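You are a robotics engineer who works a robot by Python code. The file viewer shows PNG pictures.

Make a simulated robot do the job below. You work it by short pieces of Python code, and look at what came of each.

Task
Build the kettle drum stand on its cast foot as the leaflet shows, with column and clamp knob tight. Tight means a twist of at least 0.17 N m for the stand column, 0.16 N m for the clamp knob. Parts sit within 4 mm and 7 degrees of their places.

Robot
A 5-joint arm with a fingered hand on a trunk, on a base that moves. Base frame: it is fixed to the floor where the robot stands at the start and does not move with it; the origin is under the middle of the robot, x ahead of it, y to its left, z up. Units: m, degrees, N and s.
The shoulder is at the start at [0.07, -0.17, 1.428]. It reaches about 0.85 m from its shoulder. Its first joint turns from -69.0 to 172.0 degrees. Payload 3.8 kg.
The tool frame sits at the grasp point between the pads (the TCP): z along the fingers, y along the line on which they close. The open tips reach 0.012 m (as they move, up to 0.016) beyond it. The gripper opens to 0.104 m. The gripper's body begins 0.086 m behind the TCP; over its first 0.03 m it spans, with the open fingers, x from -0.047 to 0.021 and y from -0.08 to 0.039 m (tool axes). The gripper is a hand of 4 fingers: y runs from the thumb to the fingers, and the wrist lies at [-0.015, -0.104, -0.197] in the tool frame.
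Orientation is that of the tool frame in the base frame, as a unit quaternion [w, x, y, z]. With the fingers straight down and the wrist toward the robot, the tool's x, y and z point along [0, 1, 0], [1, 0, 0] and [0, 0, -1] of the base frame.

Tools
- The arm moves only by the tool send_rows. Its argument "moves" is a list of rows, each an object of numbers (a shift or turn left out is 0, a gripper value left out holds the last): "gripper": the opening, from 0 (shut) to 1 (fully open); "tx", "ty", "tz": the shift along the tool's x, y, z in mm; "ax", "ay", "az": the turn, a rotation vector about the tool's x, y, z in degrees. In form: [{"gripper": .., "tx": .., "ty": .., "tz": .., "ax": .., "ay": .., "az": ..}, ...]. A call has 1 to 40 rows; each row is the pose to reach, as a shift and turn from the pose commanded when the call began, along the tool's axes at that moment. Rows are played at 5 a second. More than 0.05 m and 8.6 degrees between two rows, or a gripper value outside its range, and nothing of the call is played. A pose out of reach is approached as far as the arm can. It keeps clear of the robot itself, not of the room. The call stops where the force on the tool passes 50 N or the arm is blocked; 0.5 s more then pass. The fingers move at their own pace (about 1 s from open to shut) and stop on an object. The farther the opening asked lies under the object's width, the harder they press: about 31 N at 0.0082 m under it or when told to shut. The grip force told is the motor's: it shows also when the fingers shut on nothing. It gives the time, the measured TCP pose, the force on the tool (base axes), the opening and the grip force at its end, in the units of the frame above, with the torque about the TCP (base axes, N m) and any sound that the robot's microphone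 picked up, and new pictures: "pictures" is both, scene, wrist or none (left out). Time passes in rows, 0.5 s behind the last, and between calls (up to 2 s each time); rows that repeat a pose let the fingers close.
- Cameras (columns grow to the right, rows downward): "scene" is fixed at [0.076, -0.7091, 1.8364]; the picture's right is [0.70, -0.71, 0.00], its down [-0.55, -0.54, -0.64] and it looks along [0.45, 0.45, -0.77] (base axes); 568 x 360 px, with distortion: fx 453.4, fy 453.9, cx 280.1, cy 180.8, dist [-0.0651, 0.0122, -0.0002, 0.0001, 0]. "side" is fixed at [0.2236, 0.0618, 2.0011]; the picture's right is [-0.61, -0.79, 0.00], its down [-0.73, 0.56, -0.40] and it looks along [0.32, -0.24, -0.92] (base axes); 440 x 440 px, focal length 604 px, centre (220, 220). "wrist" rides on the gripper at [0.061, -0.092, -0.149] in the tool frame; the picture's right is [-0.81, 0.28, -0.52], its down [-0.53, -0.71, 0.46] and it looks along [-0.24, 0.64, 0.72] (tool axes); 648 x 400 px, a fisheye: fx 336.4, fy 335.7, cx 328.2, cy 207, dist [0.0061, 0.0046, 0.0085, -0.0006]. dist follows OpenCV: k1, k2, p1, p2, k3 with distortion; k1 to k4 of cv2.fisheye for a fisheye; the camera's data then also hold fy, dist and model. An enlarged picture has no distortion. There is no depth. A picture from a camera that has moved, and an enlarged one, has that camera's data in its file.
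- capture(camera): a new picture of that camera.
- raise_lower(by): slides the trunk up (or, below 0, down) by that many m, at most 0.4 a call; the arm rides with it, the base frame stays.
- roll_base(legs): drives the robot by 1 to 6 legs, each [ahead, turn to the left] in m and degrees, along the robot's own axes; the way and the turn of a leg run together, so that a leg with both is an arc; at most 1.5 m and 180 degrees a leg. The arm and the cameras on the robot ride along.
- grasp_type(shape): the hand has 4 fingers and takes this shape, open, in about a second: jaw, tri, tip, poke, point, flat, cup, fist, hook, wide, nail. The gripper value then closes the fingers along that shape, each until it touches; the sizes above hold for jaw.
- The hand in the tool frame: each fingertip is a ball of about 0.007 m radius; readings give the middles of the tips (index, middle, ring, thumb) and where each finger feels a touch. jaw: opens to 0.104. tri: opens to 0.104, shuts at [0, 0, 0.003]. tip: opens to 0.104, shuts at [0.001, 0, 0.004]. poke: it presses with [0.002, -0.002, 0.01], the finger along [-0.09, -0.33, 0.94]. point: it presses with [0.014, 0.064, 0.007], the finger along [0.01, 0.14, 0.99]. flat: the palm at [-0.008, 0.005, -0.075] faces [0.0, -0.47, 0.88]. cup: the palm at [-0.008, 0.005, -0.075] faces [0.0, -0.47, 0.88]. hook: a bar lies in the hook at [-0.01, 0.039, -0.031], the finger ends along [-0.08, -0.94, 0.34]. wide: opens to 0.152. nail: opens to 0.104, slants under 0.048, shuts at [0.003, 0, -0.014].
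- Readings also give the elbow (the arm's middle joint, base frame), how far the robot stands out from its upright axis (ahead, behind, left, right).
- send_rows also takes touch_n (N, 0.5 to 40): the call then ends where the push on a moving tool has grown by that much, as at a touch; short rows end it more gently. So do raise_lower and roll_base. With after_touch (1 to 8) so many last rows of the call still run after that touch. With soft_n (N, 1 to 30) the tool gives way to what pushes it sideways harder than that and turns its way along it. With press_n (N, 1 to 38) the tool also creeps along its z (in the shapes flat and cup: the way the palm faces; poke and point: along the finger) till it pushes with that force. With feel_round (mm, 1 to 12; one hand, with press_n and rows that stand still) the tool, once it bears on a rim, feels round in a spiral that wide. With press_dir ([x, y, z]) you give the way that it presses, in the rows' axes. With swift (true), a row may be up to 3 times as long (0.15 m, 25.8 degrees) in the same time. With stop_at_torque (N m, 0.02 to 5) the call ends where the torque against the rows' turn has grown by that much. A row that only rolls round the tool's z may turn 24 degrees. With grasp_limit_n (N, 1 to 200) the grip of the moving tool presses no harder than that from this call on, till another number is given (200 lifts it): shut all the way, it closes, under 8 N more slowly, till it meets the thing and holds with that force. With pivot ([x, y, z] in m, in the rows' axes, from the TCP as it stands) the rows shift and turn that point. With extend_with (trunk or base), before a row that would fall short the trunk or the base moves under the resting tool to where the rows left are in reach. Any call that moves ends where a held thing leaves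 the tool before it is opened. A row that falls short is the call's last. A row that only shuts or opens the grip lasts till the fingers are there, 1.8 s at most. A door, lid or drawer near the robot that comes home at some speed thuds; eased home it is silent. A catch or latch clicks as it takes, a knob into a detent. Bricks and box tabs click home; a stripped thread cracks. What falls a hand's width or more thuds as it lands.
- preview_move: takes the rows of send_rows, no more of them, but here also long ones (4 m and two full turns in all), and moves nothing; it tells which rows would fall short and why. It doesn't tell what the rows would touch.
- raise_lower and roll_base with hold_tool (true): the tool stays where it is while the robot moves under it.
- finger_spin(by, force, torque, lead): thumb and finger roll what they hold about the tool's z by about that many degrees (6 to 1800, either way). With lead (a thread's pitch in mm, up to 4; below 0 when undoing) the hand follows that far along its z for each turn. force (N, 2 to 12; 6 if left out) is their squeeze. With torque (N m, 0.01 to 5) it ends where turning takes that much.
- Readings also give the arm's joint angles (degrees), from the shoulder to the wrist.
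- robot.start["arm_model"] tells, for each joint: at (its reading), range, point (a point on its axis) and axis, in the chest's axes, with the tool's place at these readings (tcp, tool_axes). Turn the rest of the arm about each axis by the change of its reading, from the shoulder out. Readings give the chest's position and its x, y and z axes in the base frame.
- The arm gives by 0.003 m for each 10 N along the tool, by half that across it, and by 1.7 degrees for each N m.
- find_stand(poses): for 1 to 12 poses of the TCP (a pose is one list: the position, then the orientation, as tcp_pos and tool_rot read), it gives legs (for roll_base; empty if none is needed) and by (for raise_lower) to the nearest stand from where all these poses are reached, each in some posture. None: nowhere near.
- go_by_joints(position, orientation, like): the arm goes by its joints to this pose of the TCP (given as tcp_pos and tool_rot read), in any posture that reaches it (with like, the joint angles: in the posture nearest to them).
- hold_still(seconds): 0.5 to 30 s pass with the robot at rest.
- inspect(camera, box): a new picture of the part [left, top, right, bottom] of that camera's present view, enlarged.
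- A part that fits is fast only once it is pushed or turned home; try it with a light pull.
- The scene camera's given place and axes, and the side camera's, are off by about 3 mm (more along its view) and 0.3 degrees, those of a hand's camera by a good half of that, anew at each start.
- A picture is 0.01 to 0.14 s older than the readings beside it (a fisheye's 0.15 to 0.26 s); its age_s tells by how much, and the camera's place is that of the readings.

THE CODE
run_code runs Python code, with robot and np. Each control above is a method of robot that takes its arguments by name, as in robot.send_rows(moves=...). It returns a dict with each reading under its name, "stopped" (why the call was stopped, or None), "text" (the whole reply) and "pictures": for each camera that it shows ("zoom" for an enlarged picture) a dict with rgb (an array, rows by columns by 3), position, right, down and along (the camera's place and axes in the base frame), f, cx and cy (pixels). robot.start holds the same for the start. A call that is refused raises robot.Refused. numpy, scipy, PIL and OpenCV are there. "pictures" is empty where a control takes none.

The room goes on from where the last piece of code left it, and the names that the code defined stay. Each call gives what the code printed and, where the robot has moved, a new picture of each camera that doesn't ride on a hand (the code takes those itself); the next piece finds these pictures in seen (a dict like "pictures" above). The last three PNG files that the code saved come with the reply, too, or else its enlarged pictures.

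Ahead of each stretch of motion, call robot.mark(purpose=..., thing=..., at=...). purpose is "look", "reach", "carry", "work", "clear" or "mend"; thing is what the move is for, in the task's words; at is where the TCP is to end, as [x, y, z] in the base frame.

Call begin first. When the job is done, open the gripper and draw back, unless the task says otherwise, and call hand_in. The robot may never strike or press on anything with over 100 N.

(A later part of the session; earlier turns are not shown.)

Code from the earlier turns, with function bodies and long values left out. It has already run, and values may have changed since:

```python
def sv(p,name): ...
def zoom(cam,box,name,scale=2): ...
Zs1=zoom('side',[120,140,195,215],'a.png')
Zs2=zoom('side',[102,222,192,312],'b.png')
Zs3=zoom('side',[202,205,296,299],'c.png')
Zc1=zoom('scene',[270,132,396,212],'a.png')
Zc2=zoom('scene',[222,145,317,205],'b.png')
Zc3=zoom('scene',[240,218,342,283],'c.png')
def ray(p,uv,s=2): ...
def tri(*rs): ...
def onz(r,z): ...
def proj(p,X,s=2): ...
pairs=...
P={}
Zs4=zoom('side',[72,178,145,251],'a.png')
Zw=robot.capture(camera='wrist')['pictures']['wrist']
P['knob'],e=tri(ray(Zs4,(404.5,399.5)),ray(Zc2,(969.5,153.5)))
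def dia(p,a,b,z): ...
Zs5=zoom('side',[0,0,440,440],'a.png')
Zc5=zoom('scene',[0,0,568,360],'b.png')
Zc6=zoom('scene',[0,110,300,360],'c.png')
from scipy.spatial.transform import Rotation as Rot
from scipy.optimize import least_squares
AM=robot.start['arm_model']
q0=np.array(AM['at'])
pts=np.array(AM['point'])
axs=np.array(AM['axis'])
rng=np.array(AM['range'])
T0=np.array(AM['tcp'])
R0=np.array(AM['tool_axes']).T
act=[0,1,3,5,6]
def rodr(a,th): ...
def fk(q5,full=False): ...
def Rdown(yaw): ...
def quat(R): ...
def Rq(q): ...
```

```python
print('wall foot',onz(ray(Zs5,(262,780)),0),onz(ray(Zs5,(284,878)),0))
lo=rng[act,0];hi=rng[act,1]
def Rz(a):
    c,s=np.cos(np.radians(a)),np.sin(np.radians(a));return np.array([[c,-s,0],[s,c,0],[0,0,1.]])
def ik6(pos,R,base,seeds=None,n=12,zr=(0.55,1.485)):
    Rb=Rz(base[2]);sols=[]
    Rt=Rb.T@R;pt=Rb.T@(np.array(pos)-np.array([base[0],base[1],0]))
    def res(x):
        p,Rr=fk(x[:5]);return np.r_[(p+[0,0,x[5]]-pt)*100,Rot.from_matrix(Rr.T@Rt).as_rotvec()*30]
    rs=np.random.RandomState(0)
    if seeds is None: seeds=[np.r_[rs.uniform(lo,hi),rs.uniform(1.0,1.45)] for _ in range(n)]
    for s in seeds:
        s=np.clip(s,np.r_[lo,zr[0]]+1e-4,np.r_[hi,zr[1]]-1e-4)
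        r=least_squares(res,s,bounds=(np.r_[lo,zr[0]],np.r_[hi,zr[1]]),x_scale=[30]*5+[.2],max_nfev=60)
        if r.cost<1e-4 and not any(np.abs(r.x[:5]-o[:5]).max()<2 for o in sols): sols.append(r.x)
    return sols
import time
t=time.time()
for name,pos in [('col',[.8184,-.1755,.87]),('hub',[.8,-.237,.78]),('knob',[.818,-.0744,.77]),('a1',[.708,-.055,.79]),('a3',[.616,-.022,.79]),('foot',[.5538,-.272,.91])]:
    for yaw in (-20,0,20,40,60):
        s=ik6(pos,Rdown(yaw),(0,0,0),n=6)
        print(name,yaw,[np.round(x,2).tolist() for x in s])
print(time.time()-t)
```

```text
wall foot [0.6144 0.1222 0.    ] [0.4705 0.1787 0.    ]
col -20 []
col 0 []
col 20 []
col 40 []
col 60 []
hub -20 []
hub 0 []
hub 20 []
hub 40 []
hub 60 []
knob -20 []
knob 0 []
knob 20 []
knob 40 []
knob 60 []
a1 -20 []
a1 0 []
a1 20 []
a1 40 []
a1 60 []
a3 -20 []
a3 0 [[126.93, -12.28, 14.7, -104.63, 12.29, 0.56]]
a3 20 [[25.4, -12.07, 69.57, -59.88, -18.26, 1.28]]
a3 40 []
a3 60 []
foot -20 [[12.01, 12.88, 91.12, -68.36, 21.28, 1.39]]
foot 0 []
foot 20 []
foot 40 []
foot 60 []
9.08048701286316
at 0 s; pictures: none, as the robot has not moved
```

```python
Tz,Rz0,Jz=fk(np.zeros(5),True)
SH=np.array([0.07,-0.1692,0.0001]);E0=Jz[2]-SH;F0=Jz[3]-Jz[2]
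w_tool=Rz0.T@(Jz[3]-Tz);a_tool=Rz0.T@np.array([0,0,-1.]);x7_tool=Rz0.T@np.array([1.,0,0])
L1=np.hypot(E0[0],E0[2]);L2=np.hypot(F0[0],F0[2]);o1=np.arctan2(E0[0],-E0[2]);o2=np.arctan2(F0[0],-F0[2])
print(w_tool,a_tool,L1,L2,np.degrees([o1,o2]))
def ik_scan(pt,Rt,zs):
    # pt: tcp in chest xy + absolute z ; returns list of (q5,chest z)
    W=pt+Rt@w_tool;a=Rt@a_tool
    d=np.c_[np.full(len(zs),W[0]-SH[0]),np.full(len(zs),W[1]-SH[1]),W[2]-zs-SH[2]]
    D=np.linalg.norm(d,axis=1);dh=d/D[:,None]
    ok=(D<L1+L2-1e-4)&(D>0.15)
    ce=np.clip((D**2-L1**2-L2**2)/(2*L1*L2),-1,1);e=np.arccos(ce);q4=e+o1-o2
    al=np.arctan2(L2*np.sin(e),L1+L2*np.cos(e))+o1   # angle from upper-arm -z to d
    p=a-(dh@a)[:,None]*dh;pn=np.linalg.norm(p,axis=1);p/=pn[:,None]
    out=[]
    for sg in (1,-1):
        pp=sg*p # in-plane forward direction perpendicular to d
        ux=np.sin(al)[:,None]*dh+np.cos(al)[:,None]*pp
        um=np.cos(al)[:,None]*dh-np.sin(al)[:,None]*pp # -z of upper arm
        g=ux[:,1]
        idx=np.where(ok[:-1]&ok[1:]&(g[:-1]*g[1:]<=0)&(np.abs(g[:-1]-g[1:])<0.2))[0]
        for i in idx:
            t=g[i]/(g[i]-g[i+1]+1e-15);li=lambda v:v[i]*(1-t)+v[i+1]*t
            X=li(ux);M=li(um);Y=np.cross(-M,X)
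            q1=np.arctan2(X[2],X[0]);q2=np.arctan2(-M[1],Y[1])
            qa=np.arctan2(a@X,a@M);q6=qa-li(q4)
            x6=np.cos(qa)*X-np.sin(qa)*M;x7=Rt@x7_tool
            q7=np.arctan2(np.cross(x6,x7)@a,x6@x7)
            q=np.degrees([q1,q2,li(q4),(q6+np.pi)%(2*np.pi)-np.pi,q7])
            if np.all(q>=lo)and np.all(q<=hi): out.append(np.r_[q,li(zs)])
    return out
ZS=np.linspace(0.55,1.485,188)
def ikb(pos,R,base,zs=ZS):
    Rb=Rz(base[2]);return ik_scan(Rb.T@(np.array(pos)-[base[0],base[1],0]),Rb.T@R,zs)
print(ikb([.5538,-.272,.91],Rdown(-20),(0,0,0)),ikb([.616,-.022,.79],Rdown(20),(0,0,0)))
import matplotlib; print(matplotlib.__version__)
```

```text
[-0.0149 -0.1045 -0.1972] [0.0004 0.6018 0.7987] 0.3407920887325049 0.28506241088918294 [ 4.981  -5.9806]
[array([ 12.0042,  12.8745,  91.0566, -68.2815,  21.2671,   1.389 ])] [array([ 25.3986, -12.0731,  69.6658, -59.9872, -18.2666,   1.2764])]
Traceback (most recent call last):
  File "code10", line 36, in <module>
    import matplotlib; print(matplotlib.__version__)
    ^^^^^^^^^^^^^^^^^
ModuleNotFoundError: No module named 'matplotlib'
at 0 s; pictures: none, as the robot has not moved
```

```python
ZW=np.linspace(-0.1,0.9,201)
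def relmap(yaw,xs=np.arange(0.2,0.81,0.05),ys=np.arange(0.25,-0.66,-0.05)):
    print('yaw',yaw,' (chest height above TCP, cm)')
    print('      '+' '.join('%5.2f'%y for y in ys))
    for x in xs[::-1]:
        row=[]
        for y in ys:
            s=ik_scan(np.array([x,y,0.]),Rdown(yaw),ZW)
            row.append('/'.join('%d'%round(o[5]*100) for o in s[:2]).rjust(5) if s else '    .')
        print('%5.2f '%x+' '.join(row))
for yaw in (-60,-40,-20,0,20,40,60,90,120): relmap(yaw)
```

```text
.     .     .     .     .     .     .     .     .
 0.60     .     .     .     .     .    60    32     .     .     .     .     .    14    15 -6/13     .     .     .     .
 0.55     .     .     .     .     .    64    41     .     .     .     .    21    24    25    25    23 -2/17     .     .
 0.50     .     .     .     .     .    66    45     .     .     .    23    28    30    31    32    30    27    21     .
 0.45     .     .     .     .     .    66    47     .     .     .    28    32    35    36    37    36    34    30    21
 0.40     .     .     .     .     .    65    48     .     .    26    32    36    39    41    41    41    39    36    30
 0.35     .     .     .     .     .    61     .     .     .     .    34    39    42    44    45    45    43    40    36
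 0.30     .     .     .     .     .     .     .     .     .     .    37    43    46    48    48    48    47    44    40
 0.25     .     .     .     .    76     .     .     .     .     .    41    46    49    51    51    51    49    47    43
 0.20     .     .     .     .    79     .     .     .     .     .    46    50    52    54    54    53    52    49    45
yaw 40  (chest height above TCP, cm)
       0.25  0.20  0.15  0.10  0.05  0.00 -0.05 -0.10 -0.15 -0.20 -0.25 -0.30 -0.35 -0.40 -0.45 -0.50 -0.55 -0.60 -0.65
 0.80     .     .     .     .     .     .     .     .     .     .     .     .     .     .     .     .     .     .     .
 0.75     .     .     .     .     .     .     .     .     .     .     .     .     .     .     .     .     .     .     .
 0.70     .     .     .     .     .     .     .     .     .     .     .     .     .     .     .     .     .     .     .
 0.65     .     .     .     .     .     .     .     .     .     .     .     .     .     .     .     .     .     .     .
 0.60     .     .     .    46     .     .     .     .     .     .     .     .     .     .     .     .     .     .     .
 0.55     .     .     .     .     .     .     .     .     .     .     .     . -5/15 -6/17 -3/15     .     .     .     .
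 0.50     .     .     .     .     .    26     .     .     .     .    17    24    27    28    27 -9/25  0/18     .     .
 0.45     .     .     .     .     .     .     .     .     .    17    26    31    33    35    34    33    29  1/21     .
 0.40     .     .     .     .     .     .     .     .     .    26    32    36    38    40    39    38    36    31 10/17
 0.35     .     .     .     .     .     .     .     .     .    30    36    40    42    43    44    42    40    36    29
 0.30     .     .     .     .     .     .     .     .     .     .    39    43    45    47    47    46    44    40    34
 0.25     .     .     .     .     .     .     .     .     .     .    42    46    48    49    49    48    46    43    38
 0.20     .     .     .     .     .     .     .     .     .     .     .     .     .    51    51    51    49    45    40
yaw 60  (chest height above TCP, cm)
       0.25  0.20  0.15  0.10  0.05  0.00 -0.05 -0.10 -0.15 -0.20 -0.25 -0.30 -0.35 -0.40 -0.45 -0.50 -0.55 -0.60 -0.65
 0.80     .     .     .     .     .     .     .     .     .     .     .     .     .     .     .     .     .     .     .
 0.75     .     .     .     .     .     .     .     .     .     .     .     .     .     .     .     .     .     .     .
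 0.70     .     .     .     .     .     .     .     .     .     .     .     .     .     .     .     .     .     .     .
 0.65     .     .     .     .     .     .     .     .     .     .     .     .     .     .     .     .     .     .     .
 0.60     .     .     .     .     .     .     .     .     .     .     .     .     .     .     .     .     .     .     .
 0.55     .     .     .     .     .     .     .     .     .     .     .     .     .     .     .     .     .     .     .
 0.50     .     .     .     .     .     .     .     .     .     .     .  3/15 -4/21 -6/22 -4/21  6/12     .     .     .
 0.45     .     .     .     .     .     .     .     .     .     . -3/23    28    31    32    31 -9/28  0/22     .     .
 0.40     .     .     .     .     .     .     .     .     .    24    31    35    37    38    37    35    31    23     .
 0.35     .     .     .     .     .     .     .     .  9/17    31    36    39    41    42    42    40    37    31     .
 0.30     .     .     .     .     .     .     .     .     .    35    40    43    45    45    45    44    41    36    28
 0.25     .     .     .     .     .     .     .     .     .    38    42    45     .     .     .     .     .     .    33
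 0.20     .     .     .     .     .     .     .     .    -5     .     .     .     .     .     .     .     .     .     .
yaw 90  (chest height above TCP, cm)
       0.25  0.20  0.15  0.10  0.05  0.00 -0.05 -0.10 -0.15 -0.20 -0.25 -0.30 -0.35 -0.40 -0.45 -0.50 -0.55 -0.60 -0.65
 0.80     .     .     .     .     .     .     .     .     .     .     .     .     .     .     .     .     .     .     .
 0.75     .     .     .     .     .     .     .     .     .     .     .     .     .     .     .     .     .     .     .
 0.70     .     .     .     .     .     .     .     .     .     .     .     .     .     .     .     .     .     .     .
 0.65     .     .     .     .     .     .     .     .     .     .     .     .     .     .     .     .     .     .     .
 0.60     .     .     .     .     .     .     .     .     .     .     .     .     .     .     .     .     .     .     .
 0.55     .     .     .     .     .     .     .     .     .     .     .     .     .     .     .     .     .     .     .
 0.50     .     .     .     .     .     .     .     .     .     .     .     .     .     .     .     .     .     .     .
 0.45     .     .     .     .     .     .     .     .     .     .     .  3/22 -4/26 -6/28 -5/26    21     .     .     .
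 0.40     .     .     .     .     .     .     .     .     .     .  0/27 -7/32    35    35    35    32    26     .     .
 0.35     .     .     .     .     .     .     .     .     .  2/27 -7/35    38    40    41     .     .     .     .     .
 0.30     .     .     .     .     .     .     .     . 11/21 -4/34    39    42     .     .     .     .     .     .     .
 0.25     .     .     .     .     .     .     .     .     3 -7/38     .     .     .     .     .     .     .     .     .
 0.20     .     .     .     .     .     .     .     .     0    -8     .     .     .     .     .     .     .     .     .
yaw 120  (chest height above TCP, cm)
       0.25  0.20  0.15  0.10  0.05  0.00 -0.05 -0.10 -0.15 -0.20 -0.25 -0.30 -0.35 -0.40 -0.45 -0.50 -0.55 -0.60 -0.65
 0.80     .     .     .     .     .     .     .     .     .     .     .     .     .     .     .     .     .     .     .
 0.75     .     .     .     .     .     .     .     .     .     .     .     .     .     .     .     .     .     .     .
 0.70     .     .     .     .     .     .     .     .     .     .     .     .     .     .     .     .     .     .     .
 0.65     .     .     .     .     .     .     .     .     .     .     .     .     .     .     .     .     .     .     .
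 0.60     .     .     .     .     .     .     .     .     .     .     .     .     .     .     .     .     .     .     .
 0.55     .     .     .     .     .     .     .     .     .     .     .     .     .     .     .     .     .     .     .
 0.50     .     .     .     .     .     .     .     .     .     .     .     .     .     .     .     .     .     .     .
 0.45     .     .     .     .     .     .     .     .     .     .     .    20    28    30     .     .     .     .     .
 0.40     .     .     .     .     .     .     .     .     .     .    24    33     .     .     .     .     .     .     .
 0.35     .     .     .     .     .     .     .     .     .     .    34     .     .     .     .     .     .     .     .
 0.30     .     .     .     .     .     .     .     .     .    32 -7/39     .     .     .     .     .     .     .     .
 0.25     .     .     .     .     .     .     .     .     . -1/37    -9     .     .     .     .     .     .     .     .
 0.20     .     .     .     .     .     .     .     .     .    -3   -10     .     .     .     .     .     .     .     .
at 0 s; pictures: none, as the robot has not moved
```

```python
for yaw in (-90,-60,-40,-20,-10,0.01,10): relmap(yaw,xs=np.arange(0.3,0.71,0.05),ys=np.arange(0.15,-0.66,-0.05))
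```

```text
yaw -90  (chest height above TCP, cm)
       0.15  0.10  0.05 -0.00 -0.05 -0.10 -0.15 -0.20 -0.25 -0.30 -0.35 -0.40 -0.45 -0.50 -0.55 -0.60 -0.65
 0.70     .     .     .     .     .     .     .     .     .     .     .     .     .     .     .     .     .
 0.65     .     .     .     .     .     .     .     .     .     .     .     .     .     .     .     .     .
 0.60     .     .     .     .     .     .     .     .     .     .     .     .     .     .     .     .     .
 0.55     .     .     .     .     .     .     .     .     .     .     .     .     .     .     .     .     .
 0.50     .     .     .     .     .     .     .     .     .     .     .     .     .     .    36 17/40 18/40
 0.45     .     .     .     .     .     .     .     .     .     .     .     .     .    42    48    51    51
 0.40     .     .     .     .     .     .     .     .     .     .     .     .    43    49    54    57    57
 0.35     .     .     .     .     .     .     .     .     .     .     .     .    48    54    58    61    61
 0.30     .     .     .     .     .     .     .     .     .     .     .    44    51    56    61    64     .
yaw -60  (chest height above TCP, cm)
       0.15  0.10  0.05 -0.00 -0.05 -0.10 -0.15 -0.20 -0.25 -0.30 -0.35 -0.40 -0.45 -0.50 -0.55 -0.60 -0.65
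 0.70     .     .     .     .     .     .     .     .     .     .     .     .     .     .     .     .     .
 0.65     .     .     .     .     .     .     .     .     .     .     .     .     .     .     .     .     .
 0.60     .     .     .     .     .     .     .     .     .     .     .     .     . 20/33 14/41 14/41 19/32
 0.55     .     .     .     .     .     .     .     .     .     .     .     .    37    46  5/51     4     6
 0.50     .     .     .     .     .     .     .     .     .     .     .    34    45    53    58     .     0
 0.45     .     .     .     .     .     .     .     .     .     .     .    42    50    56    62     .    -4
 0.40     .     .     .     .     .     .     .     .     .     .    35    45    53    59    64     .     .
 0.35     .     .     .     .     .     .     .     .     .     .    39    47    54    59    66     .     .
 0.30     .     .     .     .     .     .     .     .     .     .    40    47    53    59     .     .     .
yaw -40  (chest height above TCP, cm)
       0.15  0.10  0.05 -0.00 -0.05 -0.10 -0.15 -0.20 -0.25 -0.30 -0.35 -0.40 -0.45 -0.50 -0.55 -0.60 -0.65
 0.70     .     .     .     .     .     .     .     .     .     .     .     .     . 20/34     .     .     .
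 0.65     .     .     .     .     .     .     .     .     .     .     . 19/32  8/47     6     6    11     .
 0.60     .     .     .     .     .     .     .     .     .     .     .    45    55    -1    -1     1     7
 0.55     .     .     .     .     .     .     .     .     .     .    38    51    61     .    -6    -5    -1
 0.50     .     .     .     .     .     .     .     .     .     .    43    55    64     .     .    -8    -6
 0.45     .     .     .     .     .     .     .     .     .    32    47    56    66     .     .     .    -9
 0.40     .     .     .     .     .     .     .     .     .    37    48    57    66     .     .     .     .
 0.35     .     .     .     .     .     .     .     .     .    38    47    55    64     .    45    45    44
 0.30     .     .     .     .     .     .     .     .     .     .    45 42/51 45/59    47    48    48    46
yaw -20  (chest height above TCP, cm)
       0.15  0.10  0.05 -0.00 -0.05 -0.10 -0.15 -0.20 -0.25 -0.30 -0.35 -0.40 -0.45 -0.50 -0.55 -0.60 -0.65
 0.70     .     .     .     .     .     .     .     .     . 12/42     1    -2    -1     .     .     .     .
 0.65     .     .     .     .     .     .     .     .     .    51    -5    -8    -8    -5     .     .     .
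 0.60     .     .     .     .     .     .     .     .     .    57     .     .     .     .    -8    25     .
 0.55     .     .     .     .     .     .     .     .    36    60     .     .     .    36    34 30/-8    25
 0.50     .     .     .     .     .     .     .     .    41    62     .     .    39    38    37    34 31/-7
 0.45     .     .     .     .     .     .     .     .    43    62     .    40    40    40    39    38    35
 0.40     .     .     .     .     .     .     .     .    44    60    39    40    42    42    42    41    39
 0.35     .     .     .     .     .     .     .     .    43 37/57    39    42    44    46    46    45    43
 0.30     .     .     .     .     .     .     .     .     .    50    42    47    49    50    50    48    46
yaw -10  (chest height above TCP, cm)
       0.15  0.10  0.05 -0.00 -0.05 -0.10 -0.15 -0.20 -0.25 -0.30 -0.35 -0.40 -0.45 -0.50 -0.55 -0.60 -0.65
 0.70     .     .     .     .     .     .     .     .    -1    -8    -8     .     .     .     .     .     .
 0.65     .     .     .     .     .     .     .     .     .     .     .     .    26    22  5/13     .     .
 0.60     .     .     .     .     .     .     .     .     .     .     .    32    30    28    24    17     .
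 0.55     .     .     .     .     .     .     .    32     .     .    35    34    34    32    30    26    18
 0.50     .     .     .     .     .     .     .    38     .     .    36    36    36    36    34    32    27
 0.45     .     .     .     .     .     .     .    41     .    36    37    38    39    39    38    36 33/-10
 0.40     .     .     .     .     .     .     .    42     .    36    38    40    42    42    42    40    38
 0.35     .     .     .     .     .     .     .    41     .    36    40    43    45    46    46    44    42
 0.30     .     .     .     .     .     .     .     . 61/80    38    44    48    49    50    49    48    45
yaw 0.01  (chest height above TCP, cm)
       0.15  0.10  0.05 -0.00 -0.05 -0.10 -0.15 -0.20 -0.25 -0.30 -0.35 -0.40 -0.45 -0.50 -0.55 -0.60 -0.65
 0.70     .     .     .     .     .     .     .     .     .     .     .     .     .     .     .     .     .
 0.65     .     .     .     .     .     .     .     .     .     .     .    21    18  0/11     .     .     .
 0.60     .     .     .     .     .     .     .     .     .     .    27    27    25    23    18     .     .
 0.55     .     .     .     .     .     .     .     .     .     .    31    31    30    29    27    22     .
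 0.50     .     .     .     .     .     .     .     .     .    32    33    34    35    34    32    29    23
 0.45     .     .     .     .     .     .     .     .    32    34    36    37    38    38    37    35    30
 0.40     .     .     .     .     .     .     .     .    32    35    38    40    42    42    41    39    36
 0.35     .     .     .     .     .     .     .     .     .    37    41    44    45    46    45    43    40
 0.30     .     .     .     .     .     .     .     .     .    40    45    48    49    50    49    47    44
yaw 10  (chest height above TCP, cm)
       0.15  0.10  0.05 -0.00 -0.05 -0.10 -0.15 -0.20 -0.25 -0.30 -0.35 -0.40 -0.45 -0.50 -0.55 -0.60 -0.65
 0.70     .     .    -7    -8    -2     .     .     .     .     .     .     .     .     .     .     .     .
 0.65     .     .     .     .     .     .     .     .     .     .     .    10     .     .     .     .     .
 0.60     .     .     .     .     .    37     .     .     .     .    21    21    20 -7/17     .     .     .
 0.55     .     .     .     .     .    43     .     .     .    25    27    28    28    26    23  4/13     .
 0.50     .     .     .     .     .    47     .     .     .    29    32    33    33    32    30    26  9/13
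 0.45     .     .     .     .     .    48     .     .    29    33    35    37    38    37    36    33    27
 0.40     .     .     .     .     .    48     .     .    31    35    38    41    42    42    40    38    33
 0.35     .     .     .     .     .    46     .     .     .    38    42    44    45    45    44    42    38
 0.30     .     .     .     .     .    43     .     .     .    42    46    48    49    49    48    46    42
at 0 s; pictures: none, as the robot has not moved
```

```python
ang=np.degrees(np.arctan2(*(P['a1peg']-P['a3peg'])[[1,0]]));print('table heading',ang)
TH=-19.4;C0=np.array([0.576,0.129,0]);RT=Rz(TH)
def t2b(u,v,z=0): return C0+RT@np.array([u,v,z])
def b2t(p): return RT.T@(np.array(p)-C0)
for k in ('coltip','hubc','knob','stud','a1peg','a2peg','a3peg','a1tip','a3tip'): print(k,b2t(P[k]))
for yaw in (-120,-90,-60,-30,0.01,30,60): relmap(yaw,xs=np.arange(-0.05,0.36,0.05),ys=np.arange(-0.25,-0.81,-0.05))
```

```text
table heading -19.362873582329634
coltip [ 0.33   -0.2066  0.9346]
hubc [ 0.333  -0.2707  0.7926]
knob [ 0.2957 -0.1115  0.777 ]
stud [ 0.1122 -0.3853  0.798 ]
a1peg [ 0.186  -0.1149  0.7956]
a2peg [ 0.1369 -0.115   0.795 ]
a3peg [ 0.0879 -0.115   0.794 ]
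a1tip [ 0.1864 -0.2061  0.8372]
a3tip [ 0.0883 -0.2063  0.8355]
yaw -120  (chest height above TCP, cm)
      -0.25 -0.30 -0.35 -0.40 -0.45 -0.50 -0.55 -0.60 -0.65 -0.70 -0.75 -0.80
 0.35     .     .     .     .     .    53    57    58    56    51    13     .
 0.30     .     .     .     .    53    59    62    63    61     .     .    13
 0.25     .     .     .     .    57    62    65    66     .     .     .     6
 0.20     .     .     .    53    60    65    68    69     .     .     .     2
 0.15     .     .     .    54    61    66    70    71     .     .     .    -1
 0.10     .     .     .    55    62    67    71     .     .     .     .    -3
 0.05     .     .    44    54    61    67    71     .     .     .     .    -4
 0.00     .     .     .     .    59    66    71     .     .     .     .    -5
-0.05     .     .     .     .     .    63    70     .     .     .     .    -5
yaw -90  (chest height above TCP, cm)
      -0.25 -0.30 -0.35 -0.40 -0.45 -0.50 -0.55 -0.60 -0.65 -0.70 -0.75 -0.80
 0.35     .     .     .     .    48    54    58    61    61     .     2     7
 0.30     .     .     .    44    51    56    61    64     .     .    -2     2
 0.25     .     .     .    46    53    58    62    66     .     .     .    -1
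 0.20     .     .     .    47    53    58    62    66     .     .     .    -3
 0.15     .     .     .    46    52    57    61    66     .     .     .    -4
 0.10     .     .     .     .     .    53    58    64     .     .     .    -5
 0.05     .     .     .     .     .     .     .     .    68     .     .    -5
 0.00     .     .     .     .     .     .     .     .     .     .     .    -4
-0.05     .     .     .     .     .     .     .     .     .    58     .    -2
yaw -60  (chest height above TCP, cm)
      -0.25 -0.30 -0.35 -0.40 -0.45 -0.50 -0.55 -0.60 -0.65 -0.70 -0.75 -0.80
 0.35     .     .    39    47    54    59    66     .     .     .    -4     2
 0.30     .     .    40    47    53    59     .     .     .     .    -6    -1
 0.25     .     .     .    45     .    55    62     .     .     .    -7    -3
 0.20     .     .     .     .     .     .     .    53    51    49     .    -3
 0.15     .     .     .     .     .     .     .     .    57    52    48 43/-3
 0.10     .     .     .     .     .     .     .     .    65    56    51 45/-3
 0.05     .     .     .     .     .     .     .     .    67    60    53 46/-1
 0.00     .     .     .     .     .     .     .     .     .    61    54  46/1
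-0.05     .     .     .     .     .     .     .     .     .     .     .     5
yaw -30  (chest height above TCP, cm)
      -0.25 -0.30 -0.35 -0.40 -0.45 -0.50 -0.55 -0.60 -0.65 -0.70 -0.75 -0.80
 0.35     .    45    54 42/67    44    45    45    45    43 40/-10 35/-4    24
 0.30     .    42 39/49 44/58    48    49    49    48    46    43 39/-5    30
 0.25     .     .     .     .    70    57    54    52    50    47 42/-6  34/2
 0.20     .     .     .     .    77    66    60    57    54    50    44  36/2
 0.15     .     .     .     .     .    72    66    61    57    52    46  38/3
 0.10     .     .     .     .     .    74    69    64    59    54    48  38/5
 0.05     .     .     .     .     .     .    70    65    60    55    48     8
 0.00     .     .     .     .     .     .     .    65    60    54     .    14
-0.05     .     .     .     .     .     .     .     .     .     .     .     .
yaw 0.01  (chest height above TCP, cm)
      -0.25 -0.30 -0.35 -0.40 -0.45 -0.50 -0.55 -0.60 -0.65 -0.70 -0.75 -0.80
 0.35     .    37    41    44    45    46    45    43    40    35    22     .
 0.30     .    40    45    48    49    50    49    47    44    39    29     .
 0.25     .    47    51    53    53    53    52    50    47    42  33/3     .
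 0.20    53    55    56    57    57    56    55    53    49    44    36     .
 0.15    60    61    61    61    60    59    57    55    51    46    37     .
 0.10    65    65    64    64    63    61    59    56    52    46    37     .
 0.05    68    67    67    66    64    63    60    57    52    46     .     .
 0.00    69    69    68    67    65    63    60    57    52     .     .     .
-0.05    70    70    69    67    65    63    60    56    50     .     .     .
yaw 30  (chest height above TCP, cm)
      -0.25 -0.30 -0.35 -0.40 -0.45 -0.50 -0.55 -0.60 -0.65 -0.70 -0.75 -0.80
 0.35    35    40    42    44    44    44    42    38    32     .     .     .
 0.30    39    43    46    47    48    47    45    42    37    27     .     .
 0.25    42    46    49    50    50    50    48    45    40    32     .     .
 0.20    45    49    51    52    53    52    50    47    43    35     .     .
 0.15     .     .     .    54    54    53    52    49    44    36     .     .
 0.10     .     .     .     .     .    55    53    50    45    37     .     .
 0.05     .     .     .     .     .     .     .    50    45    35     .     .
 0.00     0     .     .     .     .     .     .     .    44     .     .     .
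-0.05     .     .     .     .     .     .     .     .     .     .     .     .
yaw 60  (chest height above TCP, cm)
      -0.25 -0.30 -0.35 -0.40 -0.45 -0.50 -0.55 -0.60 -0.65 -0.70 -0.75 -0.80
 0.35    36    39    41    42    42    40    37    31     .     .     .     .
 0.30    40    43    45    45    45    44    41    36    28     .     .     .
 0.25    42    45     .     .     .     .     .     .    33     .     .     .
 0.20     .     .     .     .     .     .     .     .     .     .     .     .
 0.15     .     .     .     .     .     .     .     .     .     .     .     .
 0.10     .     .     .     .     .     .     .     .     .     .     .     .
 0.05     .     .     .     .     .     .     .     .     .     .     .     .
 0.00    -8     .     .     .     .     .     .     .     .     .     .     .
-0.05     .     .     .     .     .     .     .     .     .     .     .     .
at 0 s; pictures: none, as the robot has not moved
```

```python
ZC=np.linspace(0.9,1.48,59)
def marg(s): return float(np.min(np.r_[s[:5]-lo,hi-s[:5],s[2]-25]))
def best(pos,yaw,base,zs=ZC):
    s=[o for o in ikb(pos,Rdown(yaw),base,zs) if o[5]>pos[2]+0.15]
    return max(s,key=marg) if s else None
def spans(fl,yaws):
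    out=[];st=None
    for f,y in zip(list(fl)+[False],list(yaws)+[999]):
        if f and st is None: st=y
        if not f and st is not None: out.append((int(st),int(py)));st=None
        py=y
    return out
res=[]
t=time.time()
for Bu in np.arange(-0.5,-0.19,0.05):
  for Bv in np.arange(-0.34,-0.61,-0.04):
    for H in range(0,121,10):
        b=t2b(Bu,Bv);base=(b[0],b[1],H+TH)
        ok=True;m=99
        for u in (.186,.088):
            for z in (.794,.85):
                s=best(t2b(u,-.13,z),TH,base)
                if s is None: ok=False;break
                m=min(m,marg(s))
            if not ok:break
        if not ok or m<4: continue
        yaws=np.arange(-170,181,10)+.01
        d={}
        for nm,p in (('col',t2b(.33,-.2066,.875)),('hub',t2b(.333,-.2707,.785)),('knob',t2b(.2957,-.1115,.77)),('foot',t2b(.112,-.385,.98))):
            fl=[(lambda s:s is not None and marg(s)>4)(best(p,y+TH,base)) for y in yaws]
            d[nm]=spans(fl,np.round(yaws))
        res.append((round(Bu,2),round(Bv,2),H,round(m),d))
        if all(d.values()): print(res[-1])
print(len(res),time.time()-t)
```

```text
(np.float64(-0.5), np.float64(-0.34), 60, 19, {'col': [(-20, -20), (50, 50)], 'hub': [(-30, -30), (40, 60)], 'knob': [(0, 0), (50, 50)], 'foot': [(10, 10), (70, 100)]})
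(np.float64(-0.5), np.float64(-0.34), 70, 24, {'col': [(-40, -40), (50, 60)], 'hub': [(-60, -60), (40, 60)], 'knob': [(-20, -20), (50, 70)], 'foot': [(100, 100)]})
(np.float64(-0.5), np.float64(-0.38), 70, 30, {'col': [(-30, -30), (50, 60)], 'hub': [(-50, -50), (40, 60)], 'knob': [(-10, -10), (50, 60)], 'foot': [(100, 100)]})
(np.float64(-0.5), np.float64(-0.42), 70, 23, {'col': [(-20, -20), (50, 50)], 'hub': [(-40, -40), (50, 60)], 'knob': [(0, 0), (60, 60)], 'foot': [(90, 110)]})
(np.float64(-0.5), np.float64(-0.46), 70, 4, {'col': [(-10, -10), (50, 50)], 'hub': [(50, 60)], 'knob': [(10, 10)], 'foot': [(30, 30), (80, 110)]})
(np.float64(-0.5), np.float64(-0.46), 80, 14, {'col': [(-30, -30)], 'hub': [(-40, -40), (50, 50)], 'knob': [(-10, -10), (60, 60)], 'foot': [(110, 110)]})
(np.float64(-0.45), np.float64(-0.58), 90, 18, {'col': [(-20, -20), (60, 60)], 'hub': [(-40, -40), (60, 70)], 'knob': [(0, 0)], 'foot': [(120, 120)]})
50 2.178847312927246
at 0 s; pictures: none, as the robot has not moved
```

```python
for r in res: print(float(r[0]),float(r[1]),r[2],r[3],r[4])
```

```text
-0.5 -0.34 60 19 {'col': [(-20, -20), (50, 50)], 'hub': [(-30, -30), (40, 60)], 'knob': [(0, 0), (50, 50)], 'foot': [(10, 10), (70, 100)]}
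-0.5 -0.34 70 24 {'col': [(-40, -40), (50, 60)], 'hub': [(-60, -60), (40, 60)], 'knob': [(-20, -20), (50, 70)], 'foot': [(100, 100)]}
-0.5 -0.38 70 30 {'col': [(-30, -30), (50, 60)], 'hub': [(-50, -50), (40, 60)], 'knob': [(-10, -10), (50, 60)], 'foot': [(100, 100)]}
-0.5 -0.42 70 23 {'col': [(-20, -20), (50, 50)], 'hub': [(-40, -40), (50, 60)], 'knob': [(0, 0), (60, 60)], 'foot': [(90, 110)]}
-0.5 -0.42 80 8 {'col': [(-40, -40), (50, 50)], 'hub': [(-50, -50), (40, 50)], 'knob': [(-20, -20), (60, 70)], 'foot': []}
-0.5 -0.46 70 4 {'col': [(-10, -10), (50, 50)], 'hub': [(50, 60)], 'knob': [(10, 10)], 'foot': [(30, 30), (80, 110)]}
-0.5 -0.46 80 14 {'col': [(-30, -30)], 'hub': [(-40, -40), (50, 50)], 'knob': [(-10, -10), (60, 60)], 'foot': [(110, 110)]}
-0.5 -0.5 80 21 {'col': [(-10, -10)], 'hub': [(-30, -30), (50, 50)], 'knob': [], 'foot': [(100, 110)]}
-0.5 -0.54 80 19 {'col': [(0, 0)], 'hub': [(-20, -20)], 'knob': [], 'foot': [(30, 30), (90, 120)]}
-0.45 -0.34 70 28 {'col': [(-60, -40), (40, 90)], 'hub': [(40, 80)], 'knob': [(-30, -10), (50, 90)], 'foot': []}
-0.45 -0.38 70 19 {'col': [(-50, -30), (50, 90)], 'hub': [(-70, -60), (40, 90)], 'knob': [(-20, 0), (50, 90)], 'foot': []}
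-0.45 -0.38 80 30 {'col': [(40, 80)], 'hub': [(40, 80)], 'knob': [(-50, -30), (50, 100)], 'foot': []}
-0.45 -0.42 70 4 {'col': [(-30, -20), (50, 80)], 'hub': [(-50, -40), (40, 90)], 'knob': [(-10, 0), (60, 80)], 'foot': []}
-0.45 -0.42 80 32 {'col': [(-60, -60), (50, 80)], 'hub': [(40, 80)], 'knob': [(-30, -20), (60, 90)], 'foot': []}
-0.45 -0.46 80 25 {'col': [(-40, -40), (50, 80)], 'hub': [(-70, -70), (50, 80)], 'knob': [(-20, -10), (60, 80)], 'foot': []}
-0.45 -0.46 90 7 {'col': [(-60, -60), (50, 70)], 'hub': [(40, 70)], 'knob': [(-40, -40), (60, 80)], 'foot': []}
-0.45 -0.5 80 15 {'col': [(-30, -30), (60, 80)], 'hub': [(-50, -50), (50, 80)], 'knob': [(0, 0), (60, 70)], 'foot': []}
-0.45 -0.5 90 10 {'col': [(-50, -50), (50, 70)], 'hub': [(50, 70)], 'knob': [(-30, -30), (60, 80)], 'foot': []}
-0.45 -0.54 90 13 {'col': [(-30, -30), (60, 70)], 'hub': [(-50, -50), (50, 70)], 'knob': [(-10, -10), (70, 70)], 'foot': []}
-0.45 -0.58 90 18 {'col': [(-20, -20), (60, 60)], 'hub': [(-40, -40), (60, 70)], 'knob': [(0, 0)], 'foot': [(120, 120)]}
-0.4 -0.34 70 12 {'col': [(-90, -20), (40, 120)], 'hub': [(30, 120)], 'knob': [(-40, 0), (50, 120)], 'foot': []}
-0.4 -0.34 80 30 {'col': [(40, 110)], 'hub': [(30, 100)], 'knob': [(-50, -20), (50, 130)], 'foot': []}
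-0.4 -0.38 80 24 {'col': [(40, 110)], 'hub': [(30, 110)], 'knob': [(-70, -10), (50, 130)], 'foot': []}
-0.4 -0.42 80 17 {'col': [(50, 110)], 'hub': [(40, 110)], 'knob': [(-50, 0), (60, 120)], 'foot': []}
-0.4 -0.46 80 8 {'col': [(-60, -30), (50, 110)], 'hub': [(40, 110)], 'knob': [(-30, 0), (60, 110)], 'foot': []}
-0.4 -0.46 90 31 {'col': [(50, 100)], 'hub': [(40, 100)], 'knob': [(60, 110)], 'foot': []}
-0.4 -0.5 90 27 {'col': [(50, 100)], 'hub': [(40, 100)], 'knob': [(-40, -30), (60, 100)], 'foot': []}
-0.4 -0.54 90 21 {'col': [(60, 100)], 'hub': [(50, 100)], 'knob': [(-20, -10), (70, 100)], 'foot': []}
-0.4 -0.58 90 12 {'col': [(-40, -30), (60, 90)], 'hub': [(50, 100)], 'knob': [(-10, -10), (70, 90)], 'foot': []}
-0.35 -0.34 80 14 {'col': [(30, 120)], 'hub': [(20, 110)], 'knob': [(-60, 10), (50, 140)], 'foot': []}
-0.35 -0.34 90 27 {'col': [(30, 120)], 'hub': [(20, 110)], 'knob': [(40, 130)], 'foot': []}
-0.35 -0.38 80 6 {'col': [(40, 130)], 'hub': [(30, 120)], 'knob': [(-70, 10), (50, 150)], 'foot': []}
-0.35 -0.38 90 24 {'col': [(30, 120)], 'hub': [(20, 120)], 'knob': [(50, 140)], 'foot': []}
-0.35 -0.42 90 20 {'col': [(40, 130)], 'hub': [(30, 120)], 'knob': [(-10, -10), (50, 150)], 'foot': []}
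-0.35 -0.46 90 16 {'col': [(40, 130)], 'hub': [(30, 130)], 'knob': [(-40, -10), (60, 140)], 'foot': []}
-0.35 -0.5 90 10 {'col': [(50, 130)], 'hub': [(40, 130)], 'knob': [(-60, 0), (60, 130)], 'foot': []}
-0.35 -0.54 100 26 {'col': [(50, 110)], 'hub': [(40, 110)], 'knob': [(60, 120)], 'foot': []}
-0.35 -0.58 100 24 {'col': [(60, 110)], 'hub': [(50, 110)], 'knob': [(70, 110)], 'foot': []}
-0.3 -0.34 90 10 {'col': [(20, 20), (60, 120)], 'hub': [(0, 0), (40, 110)], 'knob': [(-30, 10), (40, 130)], 'foot': []}
-0.3 -0.34 100 17 {'col': [(80, 120)], 'hub': [(0, 0), (120, 120)], 'knob': [(0, 20), (40, 120)], 'foot': []}
-0.3 -0.38 90 7 {'col': [(30, 120)], 'hub': [(10, 10), (30, 110)], 'knob': [(-30, 20), (40, 130)], 'foot': []}
-0.3 -0.38 100 22 {'col': [(70, 120)], 'hub': [(90, 120)], 'knob': [(10, 10), (40, 130)], 'foot': []}
-0.3 -0.42 100 20 {'col': [(30, 30), (60, 120)], 'hub': [(10, 10), (60, 120)], 'knob': [(40, 130)], 'foot': []}
-0.3 -0.46 100 18 {'col': [(30, 130)], 'hub': [(20, 120)], 'knob': [(50, 140)], 'foot': []}
-0.3 -0.5 100 16 {'col': [(40, 130)], 'hub': [(30, 130)], 'knob': [(60, 150)], 'foot': []}
-0.3 -0.54 100 13 {'col': [(50, 140)], 'hub': [(40, 130)], 'knob': [(60, 150)], 'foot': []}
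-0.3 -0.58 100 8 {'col': [(60, 140)], 'hub': [(40, 140)], 'knob': [(-60, -60), (-30, -20), (70, 140)], 'foot': []}
-0.25 -0.34 110 8 {'col': [(120, 120)], 'hub': [], 'knob': [(0, 10), (80, 130)], 'foot': []}
-0.25 -0.38 110 18 {'col': [(100, 120)], 'hub': [(120, 120)], 'knob': [(0, 20), (70, 130)], 'foot': []}
-0.2 -0.38 120 13 {'col': [(130, 130)], 'hub': [(-10, -10)], 'knob': [(10, 10), (100, 130)], 'foot': []}
at 0 s; pictures: none, as the robot has not moved
```

```python
yaws=np.arange(-170,181,10)+.01
def sp(p,base,mm=4):
    fl=[(lambda s:s is not None and marg(s)>mm)(best(p,y+TH,base)) for y in yaws]
    return spans(fl,np.round(yaws))
def wid(s): return max([b-a for a,b in s],default=-1)
res2=[]
for Bu in np.arange(-0.45,-0.14,0.05):
  for Bv in np.arange(-0.34,-0.75,-0.05):
    for H in range(20,111,10):
        b=t2b(Bu,Bv);base=(b[0],b[1],H+TH)
        d={}
        for nm,p in (('foot',t2b(.112,-.385,.98)),('col',t2b(.33,-.2066,.875)),('hub',t2b(.333,-.2707,.785)),('knob',t2b(.2957,-.1115,.77)),('a1',t2b(.186,-.13,.8)),('a3',t2b(.088,-.13,.8))):
            d[nm]=sp(p,base)
            if nm in('foot','col','hub') and wid(d[nm])<(50 if nm=='foot' else 10): break
        else:
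            res2.append((round(float(Bu),2),round(float(Bv),2),H,d));print(res2[-1])
```

```text
0, 20), (40, 130)], 'col': [(10, 20)], 'hub': [(0, 10), (40, 80)], 'knob': [(30, 30)], 'a1': [(40, 40)], 'a3': []})
(-0.35, -0.44, 60, {'foot': [(-20, 20), (50, 100)], 'col': [(0, 10), (50, 100)], 'hub': [(-30, 10), (40, 120)], 'knob': [(20, 20), (60, 70)], 'a1': [(30, 40), (70, 100)], 'a3': [(50, 50)]})
(-0.35, -0.49, 60, {'foot': [(0, 10), (40, 120)], 'col': [(10, 20), (50, 80)], 'hub': [(-10, 10), (50, 100)], 'knob': [(30, 30)], 'a1': [(40, 40)], 'a3': [(50, 50)]})
(-0.35, -0.54, 60, {'foot': [(10, 20), (50, 160)], 'col': [(20, 20), (60, 70)], 'hub': [(0, 20), (50, 80)], 'knob': [], 'a1': [(40, 40)], 'a3': []})
(-0.35, -0.54, 70, {'foot': [(-10, 120)], 'col': [(0, 10), (60, 90)], 'hub': [(-20, 10), (50, 110)], 'knob': [(20, 30), (60, 70)], 'a1': [(30, 40), (70, 100)], 'a3': [(50, 50)]})
(-0.35, -0.59, 70, {'foot': [(10, 30), (50, 150)], 'col': [(10, 20), (60, 80)], 'hub': [(-10, 10), (60, 100)], 'knob': [(30, 30)], 'a1': [(40, 40)], 'a3': [(50, 50)]})
(-0.35, -0.59, 80, {'foot': [(-20, 40), (90, 120)], 'col': [(-10, 10), (60, 100)], 'hub': [(-40, 0), (60, 120)], 'knob': [(20, 20), (70, 80)], 'a1': [(20, 40), (70, 120)], 'a3': [(40, 50), (70, 130)]})
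(-0.35, -0.64, 70, {'foot': [(20, 30), (60, 170)], 'col': [(20, 20), (60, 70)], 'hub': [(10, 20), (60, 80)], 'knob': [], 'a1': [], 'a3': []})
(-0.35, -0.64, 80, {'foot': [(-10, 20), (50, 140)], 'col': [(0, 10), (70, 90)], 'hub': [(-20, 10), (60, 110)], 'knob': [(70, 70)], 'a1': [(30, 40), (70, 100)], 'a3': [(50, 50), (90, 100)]})
(-0.35, -0.69, 90, {'foot': [(50, 140)], 'col': [(0, 0), (70, 90)], 'hub': [(-30, -10), (70, 100)], 'knob': [(20, 20)], 'a1': [(20, 30), (80, 110)], 'a3': [(30, 50), (80, 120)]})
(-0.3, -0.34, 40, {'foot': [(20, 20), (40, 90)], 'col': [(10, 20)], 'hub': [(0, 10), (30, 90)], 'knob': [(30, 30)], 'a1': [], 'a3': []})
(-0.3, -0.39, 50, {'foot': [(40, 90)], 'col': [(10, 20), (40, 90)], 'hub': [(-10, 10), (40, 120)], 'knob': [(30, 30)], 'a1': [(40, 40)], 'a3': []})
(-0.3, -0.49, 60, {'foot': [(30, 40), (60, 120)], 'col': [(10, 20), (50, 90)], 'hub': [(-10, 20), (50, 120)], 'knob': [(30, 30)], 'a1': [], 'a3': []})
(-0.3, -0.54, 60, {'foot': [(30, 30), (70, 160)], 'col': [(20, 30), (70, 70)], 'hub': [(10, 20), (50, 100)], 'knob': [(40, 40)], 'a1': [(50, 50)], 'a3': []})
(-0.3, -0.54, 70, {'foot': [(40, 120)], 'col': [(0, 20), (60, 110)], 'hub': [(-20, 20), (50, 140)], 'knob': [(30, 30), (70, 80)], 'a1': [(40, 40), (80, 100)], 'a3': [(60, 60)]})
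(-0.3, -0.59, 70, {'foot': [(30, 40), (60, 150)], 'col': [(10, 20), (60, 90)], 'hub': [(0, 20), (60, 120)], 'knob': [], 'a1': [(50, 50)], 'a3': [(60, 60)]})
(-0.3, -0.59, 80, {'foot': [(0, 40), (70, 120)], 'col': [(-10, 20), (60, 120)], 'hub': [(-50, 10), (60, 150)], 'knob': [(20, 30), (70, 100)], 'a1': [(30, 40), (70, 120)], 'a3': [(50, 60), (90, 120)]})
(-0.3, -0.64, 70, {'foot': [(30, 40), (60, 180)], 'col': [(20, 30), (60, 80)], 'hub': [(10, 20), (60, 100)], 'knob': [(40, 40)], 'a1': [(50, 50)], 'a3': []})
(-0.3, -0.64, 80, {'foot': [(10, 30), (50, 140)], 'col': [(0, 20), (70, 100)], 'hub': [(-20, 20), (60, 130)], 'knob': [(30, 30), (70, 80)], 'a1': [(40, 40), (80, 100)], 'a3': [(50, 60)]})
(-0.3, -0.64, 90, {'foot': [(-20, 30), (120, 120)], 'col': [(-30, 10), (70, 120)], 'hub': [(-60, 0), (60, 140)], 'knob': [(10, 20), (80, 100)], 'a1': [(10, 40), (80, 140)], 'a3': [(40, 60), (80, 150)]})
(-0.3, -0.69, 80, {'foot': [(20, 40), (60, 170)], 'col': [(20, 20), (70, 90)], 'hub': [(0, 20), (70, 110)], 'knob': [], 'a1': [(50, 50)], 'a3': [(60, 60)]})
(-0.3, -0.69, 90, {'foot': [(0, 30), (60, 140)], 'col': [(-10, 10), (70, 110)], 'hub': [(-40, 10), (70, 130)], 'knob': [(20, 20), (80, 80)], 'a1': [(30, 40), (80, 120)], 'a3': [(40, 60), (80, 120)]})
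(-0.3, -0.74, 90, {'foot': [(10, 30), (70, 160)], 'col': [(10, 10), (80, 90)], 'hub': [(-10, 10), (70, 110)], 'knob': [], 'a1': [(40, 40), (80, 100)], 'a3': [(50, 60), (100, 100)]})
(-0.25, -0.54, 60, {'foot': [(100, 180)], 'col': [(30, 30), (70, 80)], 'hub': [(10, 30), (50, 110)], 'knob': [], 'a1': [], 'a3': [(70, 70)]})
(-0.25, -0.59, 70, {'foot': [(50, 50), (90, 160)], 'col': [(20, 30), (60, 100)], 'hub': [(0, 30), (60, 140)], 'knob': [(40, 40)], 'a1': [(50, 50)], 'a3': []})
(-0.25, -0.59, 80, {'foot': [(70, 120)], 'col': [(-10, 20), (60, 150)], 'hub': [(-80, -80), (-30, 30), (60, 160)], 'knob': [(20, 40), (70, 110)], 'a1': [(40, 50), (70, 130)], 'a3': [(60, 60)]})
(-0.25, -0.64, 70, {'foot': [(50, 50), (90, 180)], 'col': [(30, 30), (70, 80)], 'hub': [(20, 30), (60, 110)], 'knob': [], 'a1': [], 'a3': []})
(-0.25, -0.64, 80, {'foot': [(50, 50), (80, 150)], 'col': [(10, 30), (70, 120)], 'hub': [(-10, 30), (60, 150)], 'knob': [(30, 40), (70, 90)], 'a1': [(50, 50), (90, 100)], 'a3': [(60, 60)]})
(-0.25, -0.69, 80, {'foot': [(40, 50), (70, 180)], 'col': [(20, 30), (70, 100)], 'hub': [(0, 30), (70, 120)], 'knob': [(40, 40)], 'a1': [(50, 50)], 'a3': []})
(-0.25, -0.69, 90, {'foot': [(20, 140)], 'col': [(-10, 20), (70, 130)], 'hub': [(-40, 20), (70, 160)], 'knob': [(30, 30), (80, 100)], 'a1': [(30, 50), (80, 120)], 'a3': [(50, 60), (100, 120)]})
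(-0.25, -0.69, 100, {'foot': [(-10, 40)], 'col': [(-50, 0), (70, 140)], 'hub': [(60, 160)], 'knob': [(0, 20), (80, 120)], 'a1': [(10, 40), (80, 160)], 'a3': [(30, 60), (90, 170)]})
(-0.25, -0.74, 80, {'foot': [(-170, -170), (40, 50), (70, 180)], 'col': [(30, 30), (70, 80)], 'hub': [(20, 30), (70, 100)], 'knob': [], 'a1': [], 'a3': [(70, 70)]})
(-0.25, -0.74, 90, {'foot': [(30, 50), (70, 170)], 'col': [(10, 20), (80, 110)], 'hub': [(-10, 20), (70, 130)], 'knob': [(80, 80)], 'a1': [(40, 50), (80, 100)], 'a3': [(60, 60)]})
(-0.25, -0.74, 100, {'foot': [(0, 80), (100, 140)], 'col': [(-20, 10), (80, 120)], 'hub': [(-40, 0), (70, 140)], 'knob': [(20, 20), (80, 100)], 'a1': [(20, 40), (90, 130)], 'a3': [(40, 60), (90, 140)]})
(-0.2, -0.59, 70, {'foot': [(-170, -170), (60, 60), (120, 180)], 'col': [(30, 40), (60, 110)], 'hub': [(-170, -170), (10, 30), (60, 160), (180, 180)], 'knob': [(50, 50)], 'a1': [(60, 60)], 'a3': []})
(-0.2, -0.64, 70, {'foot': [(60, 60), (120, 180)], 'col': [(30, 40), (80, 90)], 'hub': [(20, 40), (60, 120)], 'knob': [(50, 50)], 'a1': [], 'a3': [(80, 80)]})
(-0.2, -0.64, 80, {'foot': [(60, 60), (100, 170)], 'col': [(10, 30), (70, 130)], 'hub': [(0, 30), (60, 180)], 'knob': [(40, 40), (80, 90)], 'a1': [(50, 60)], 'a3': []})
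(-0.2, -0.69, 80, {'foot': [(-170, -160), (100, 180)], 'col': [(30, 40), (70, 110)], 'hub': [(10, 40), (70, 140)], 'knob': [(50, 50)], 'a1': [(60, 60)], 'a3': []})
(-0.2, -0.69, 90, {'foot': [(60, 60), (90, 150)], 'col': [(0, 30), (70, 140)], 'hub': [(-30, 30), (70, 180)], 'knob': [(30, 40), (80, 110)], 'a1': [(40, 60), (80, 120)], 'a3': [(60, 70)]})
(-0.2, -0.74, 80, {'foot': [(60, 60), (80, 180)], 'col': [(40, 40), (70, 90)], 'hub': [(20, 40), (70, 110)], 'knob': [(50, 50)], 'a1': [(60, 60)], 'a3': []})
(-0.2, -0.74, 90, {'foot': [(-170, -170), (50, 50), (80, 180)], 'col': [(10, 30), (80, 120)], 'hub': [(-10, 30), (70, 150)], 'knob': [(40, 40), (80, 90)], 'a1': [(50, 60), (100, 100)], 'a3': [(70, 70)]})
(-0.2, -0.74, 100, {'foot': [(30, 150)], 'col': [(-20, 20), (80, 140)], 'hub': [(-50, 20), (70, 170)], 'knob': [(20, 30), (90, 110)], 'a1': [(30, 50), (90, 140)], 'a3': [(50, 70), (90, 140)]})
(-0.15, -0.69, 80, {'foot': [(-170, -170), (70, 70), (130, 180)], 'col': [(30, 40), (70, 110)], 'hub': [(20, 40), (70, 150)], 'knob': [(50, 50)], 'a1': [(70, 70)], 'a3': []})
(-0.15, -0.69, 90, {'foot': [(70, 70), (110, 180)], 'col': [(10, 40), (80, 160)], 'hub': [(-10, 40), (70, 180)], 'knob': [(40, 50), (80, 110)], 'a1': [(50, 60), (100, 120)], 'a3': []})
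(-0.15, -0.74, 90, {'foot': [(-170, -150), (110, 180)], 'col': [(20, 40), (80, 130)], 'hub': [(-160, -160), (10, 40), (70, 180)], 'knob': [(50, 50), (80, 90)], 'a1': [(60, 60)], 'a3': []})
(-0.15, -0.74, 100, {'foot': [(60, 70), (90, 160)], 'col': [(-10, 30), (80, 160)], 'hub': [(-50, 40), (70, 170)], 'knob': [(30, 40), (90, 120)], 'a1': [(40, 60), (90, 140)], 'a3': [(60, 70), (100, 130)]})
at 0 s; pictures: none, as the robot has not moved
```

```python
r=robot.preview_move(moves=[{'tz':d} for d in range(10,161,10)]);print(r['text']);print(r.keys())
r=robot.preview_move(moves=[{'tz':-d} for d in range(10,161,10)]);print(r['text'])
def pose(p,yaw): return [float(x) for x in p]+quat(Rdown(yaw))
for nm,ps in (('arms',[pose(t2b(u,-.13,.8),TH) for u in (.186,.088)]),('col+foot',[pose(t2b(.33,-.2066,.875),TH+60),pose(t2b(.112,-.385,.92),TH+60)])):
    r=robot.find_stand(poses=ps);print(nm,r['text'])
```

```text
would fall short: row 1, 2, 3, 4, 5, 6, 7, 8, 9, 10, 11, 12, 13, 14, 15, 16 (row 1: the arm can't take that pose from this posture; short by 0.008 m and 0.0 degrees; no clear posture reaches the last pose from here; it does with the tool turned by [0.0, -15.0, 0.0] degrees about the base axes; with extend_with the robot looks for a place from which the rows are in reach)
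fingertips at the last pose, as now bent (base frame): [[0.345, -0.316, 0.822], [0.346, -0.333, 0.821], [0.346, -0.35, 0.825], [0.228, -0.322, 0.823]]
dict_keys(['stopped', 'text', 'would fall short', 'fingertips at the last pose, as now bent (base frame)', 'pictures'])
would fall short: row 1, 2, 3, 4, 5, 6, 7, 8, 9, 10, 11, 12, 13, 14, 15, 16 (row 1: the arm can't take that pose from this posture; short by 0.008 m and 0.0 degrees; no clear posture reaches the last pose from here; with extend_with the robot looks for a place from which the rows are in reach)
fingertips at the last pose, as now bent (base frame): [[0.345, -0.316, 1.142], [0.346, -0.333, 1.141], [0.346, -0.35, 1.145], [0.228, -0.322, 1.143]]
arms legs: None
by: None
col+foot legs: None
by: None
at 0 s; pictures: scene, side
```

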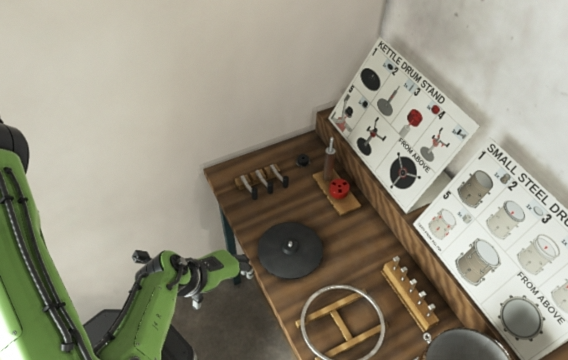

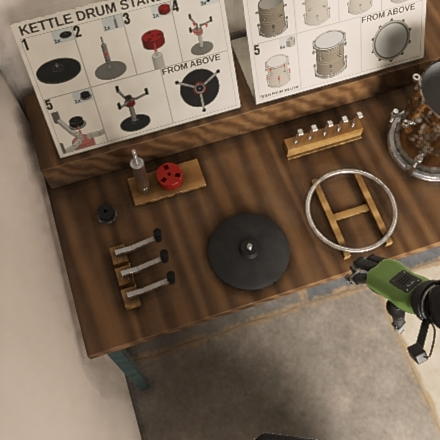

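```python
def pv(m):
    r=robot.preview_move(moves=m);return r['text'].split('\nfingertips')[0]
for m in ([{'tz':1}],[{'tz':2}],[{'tz':3}],[{'tz':4}],[{'tz':6}],[{'tz':-4}],[{'tz':100}],[{'tx':10}],[{'ty':10}],[{'az':8}],[{'az':-8}],[{'ax':5}],[{'ay':5}]): print(m,pv(m))
def rowrel(p0,R0_,p,R,g=None):
    t=R0_.T@(np.array(p)-p0)*1000;a=np.degrees(Rot.from_matrix(R0_.T@R).as_rotvec())
    d=dict(tx=float(t[0]),ty=float(t[1]),tz=float(t[2]),ax=float(a[0]),ay=float(a[1]),az=float(a[2]))
    if g is not None: d['gripper']=float(g)
    return d
qs=q0[act];ps,Rs=fk(qs)
for dq in ([10,0,0,0,0],[20,-10,-20,10,5],[40,-40,-40,-20,-40],[60,-70,-40,-20,-70],[-5,20,-30,30,20]):
    rows=[rowrel(ps,Rs,*fk(qs+np.array(dq)*t)) for t in np.linspace(0,1,21)[1:]]
    print(dq,pv(rows))
```

```text
[{'tz': 1}] every row is in reach
[{'tz': 2}] every row is in reach
[{'tz': 3}] every row is in reach
[{'tz': 4}] every row is in reach
[{'tz': 6}] every row is in reach
[{'tz': -4}] every row is in reach
[{'tz': 100}] would fall short: row 1 (row 1: the arm can't take that pose from this posture; short by 0.097 m and 0.0 degrees; the last pose is in reach with the trunk moved by -0.1 m; with extend_with the robot looks for a place from which the rows are in reach)
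[{'tx': 10}] would fall short: row 1 (row 1: the arm can't take that pose from this posture; short by 0.007 m and 0.0 degrees; no clear posture reaches the last pose from here; with extend_with the robot looks for a place from which the rows are in reach)
[{'ty': 10}] would fall short: row 1 (row 1: the arm can't take that pose from this posture; short by 0.008 m and 0.0 degrees; no clear posture reaches the last pose from here; it does with the tool turned by [11.0, 11.0, 0.0] degrees about the base axes; with extend_with the robot looks for a place from which the rows are in reach)
[{'az': 8}] every row is in reach
[{'az': -8}] would fall short: row 1 (row 1: the arm can't take that pose from this posture; short by 0.001 m and 4.0 degrees; no clear posture reaches the last pose from here; it does with the tool turned by [-15.0, -2.0, 0.0] degrees about the base axes; with extend_with the robot looks for a place from which the rows are in reach)
[{'ax': 5}] would fall short: row 1 (row 1: the arm can't take that pose from this posture; short by 0.001 m and 5.0 degrees; no clear posture reaches the last pose from here; with extend_with the robot looks for a place from which the rows are in reach)
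[{'ay': 5}] every row is in reach
[10, 0, 0, 0, 0] every row is in reach
[20, -10, -20, 10, 5] every row is in reach
[40, -40, -40, -20, -40] every row is in reach
[60, -70, -40, -20, -70] every row is in reach
[-5, 20, -30, 30, 20] every row is in reach
at 0 s; pictures: scene, side
```

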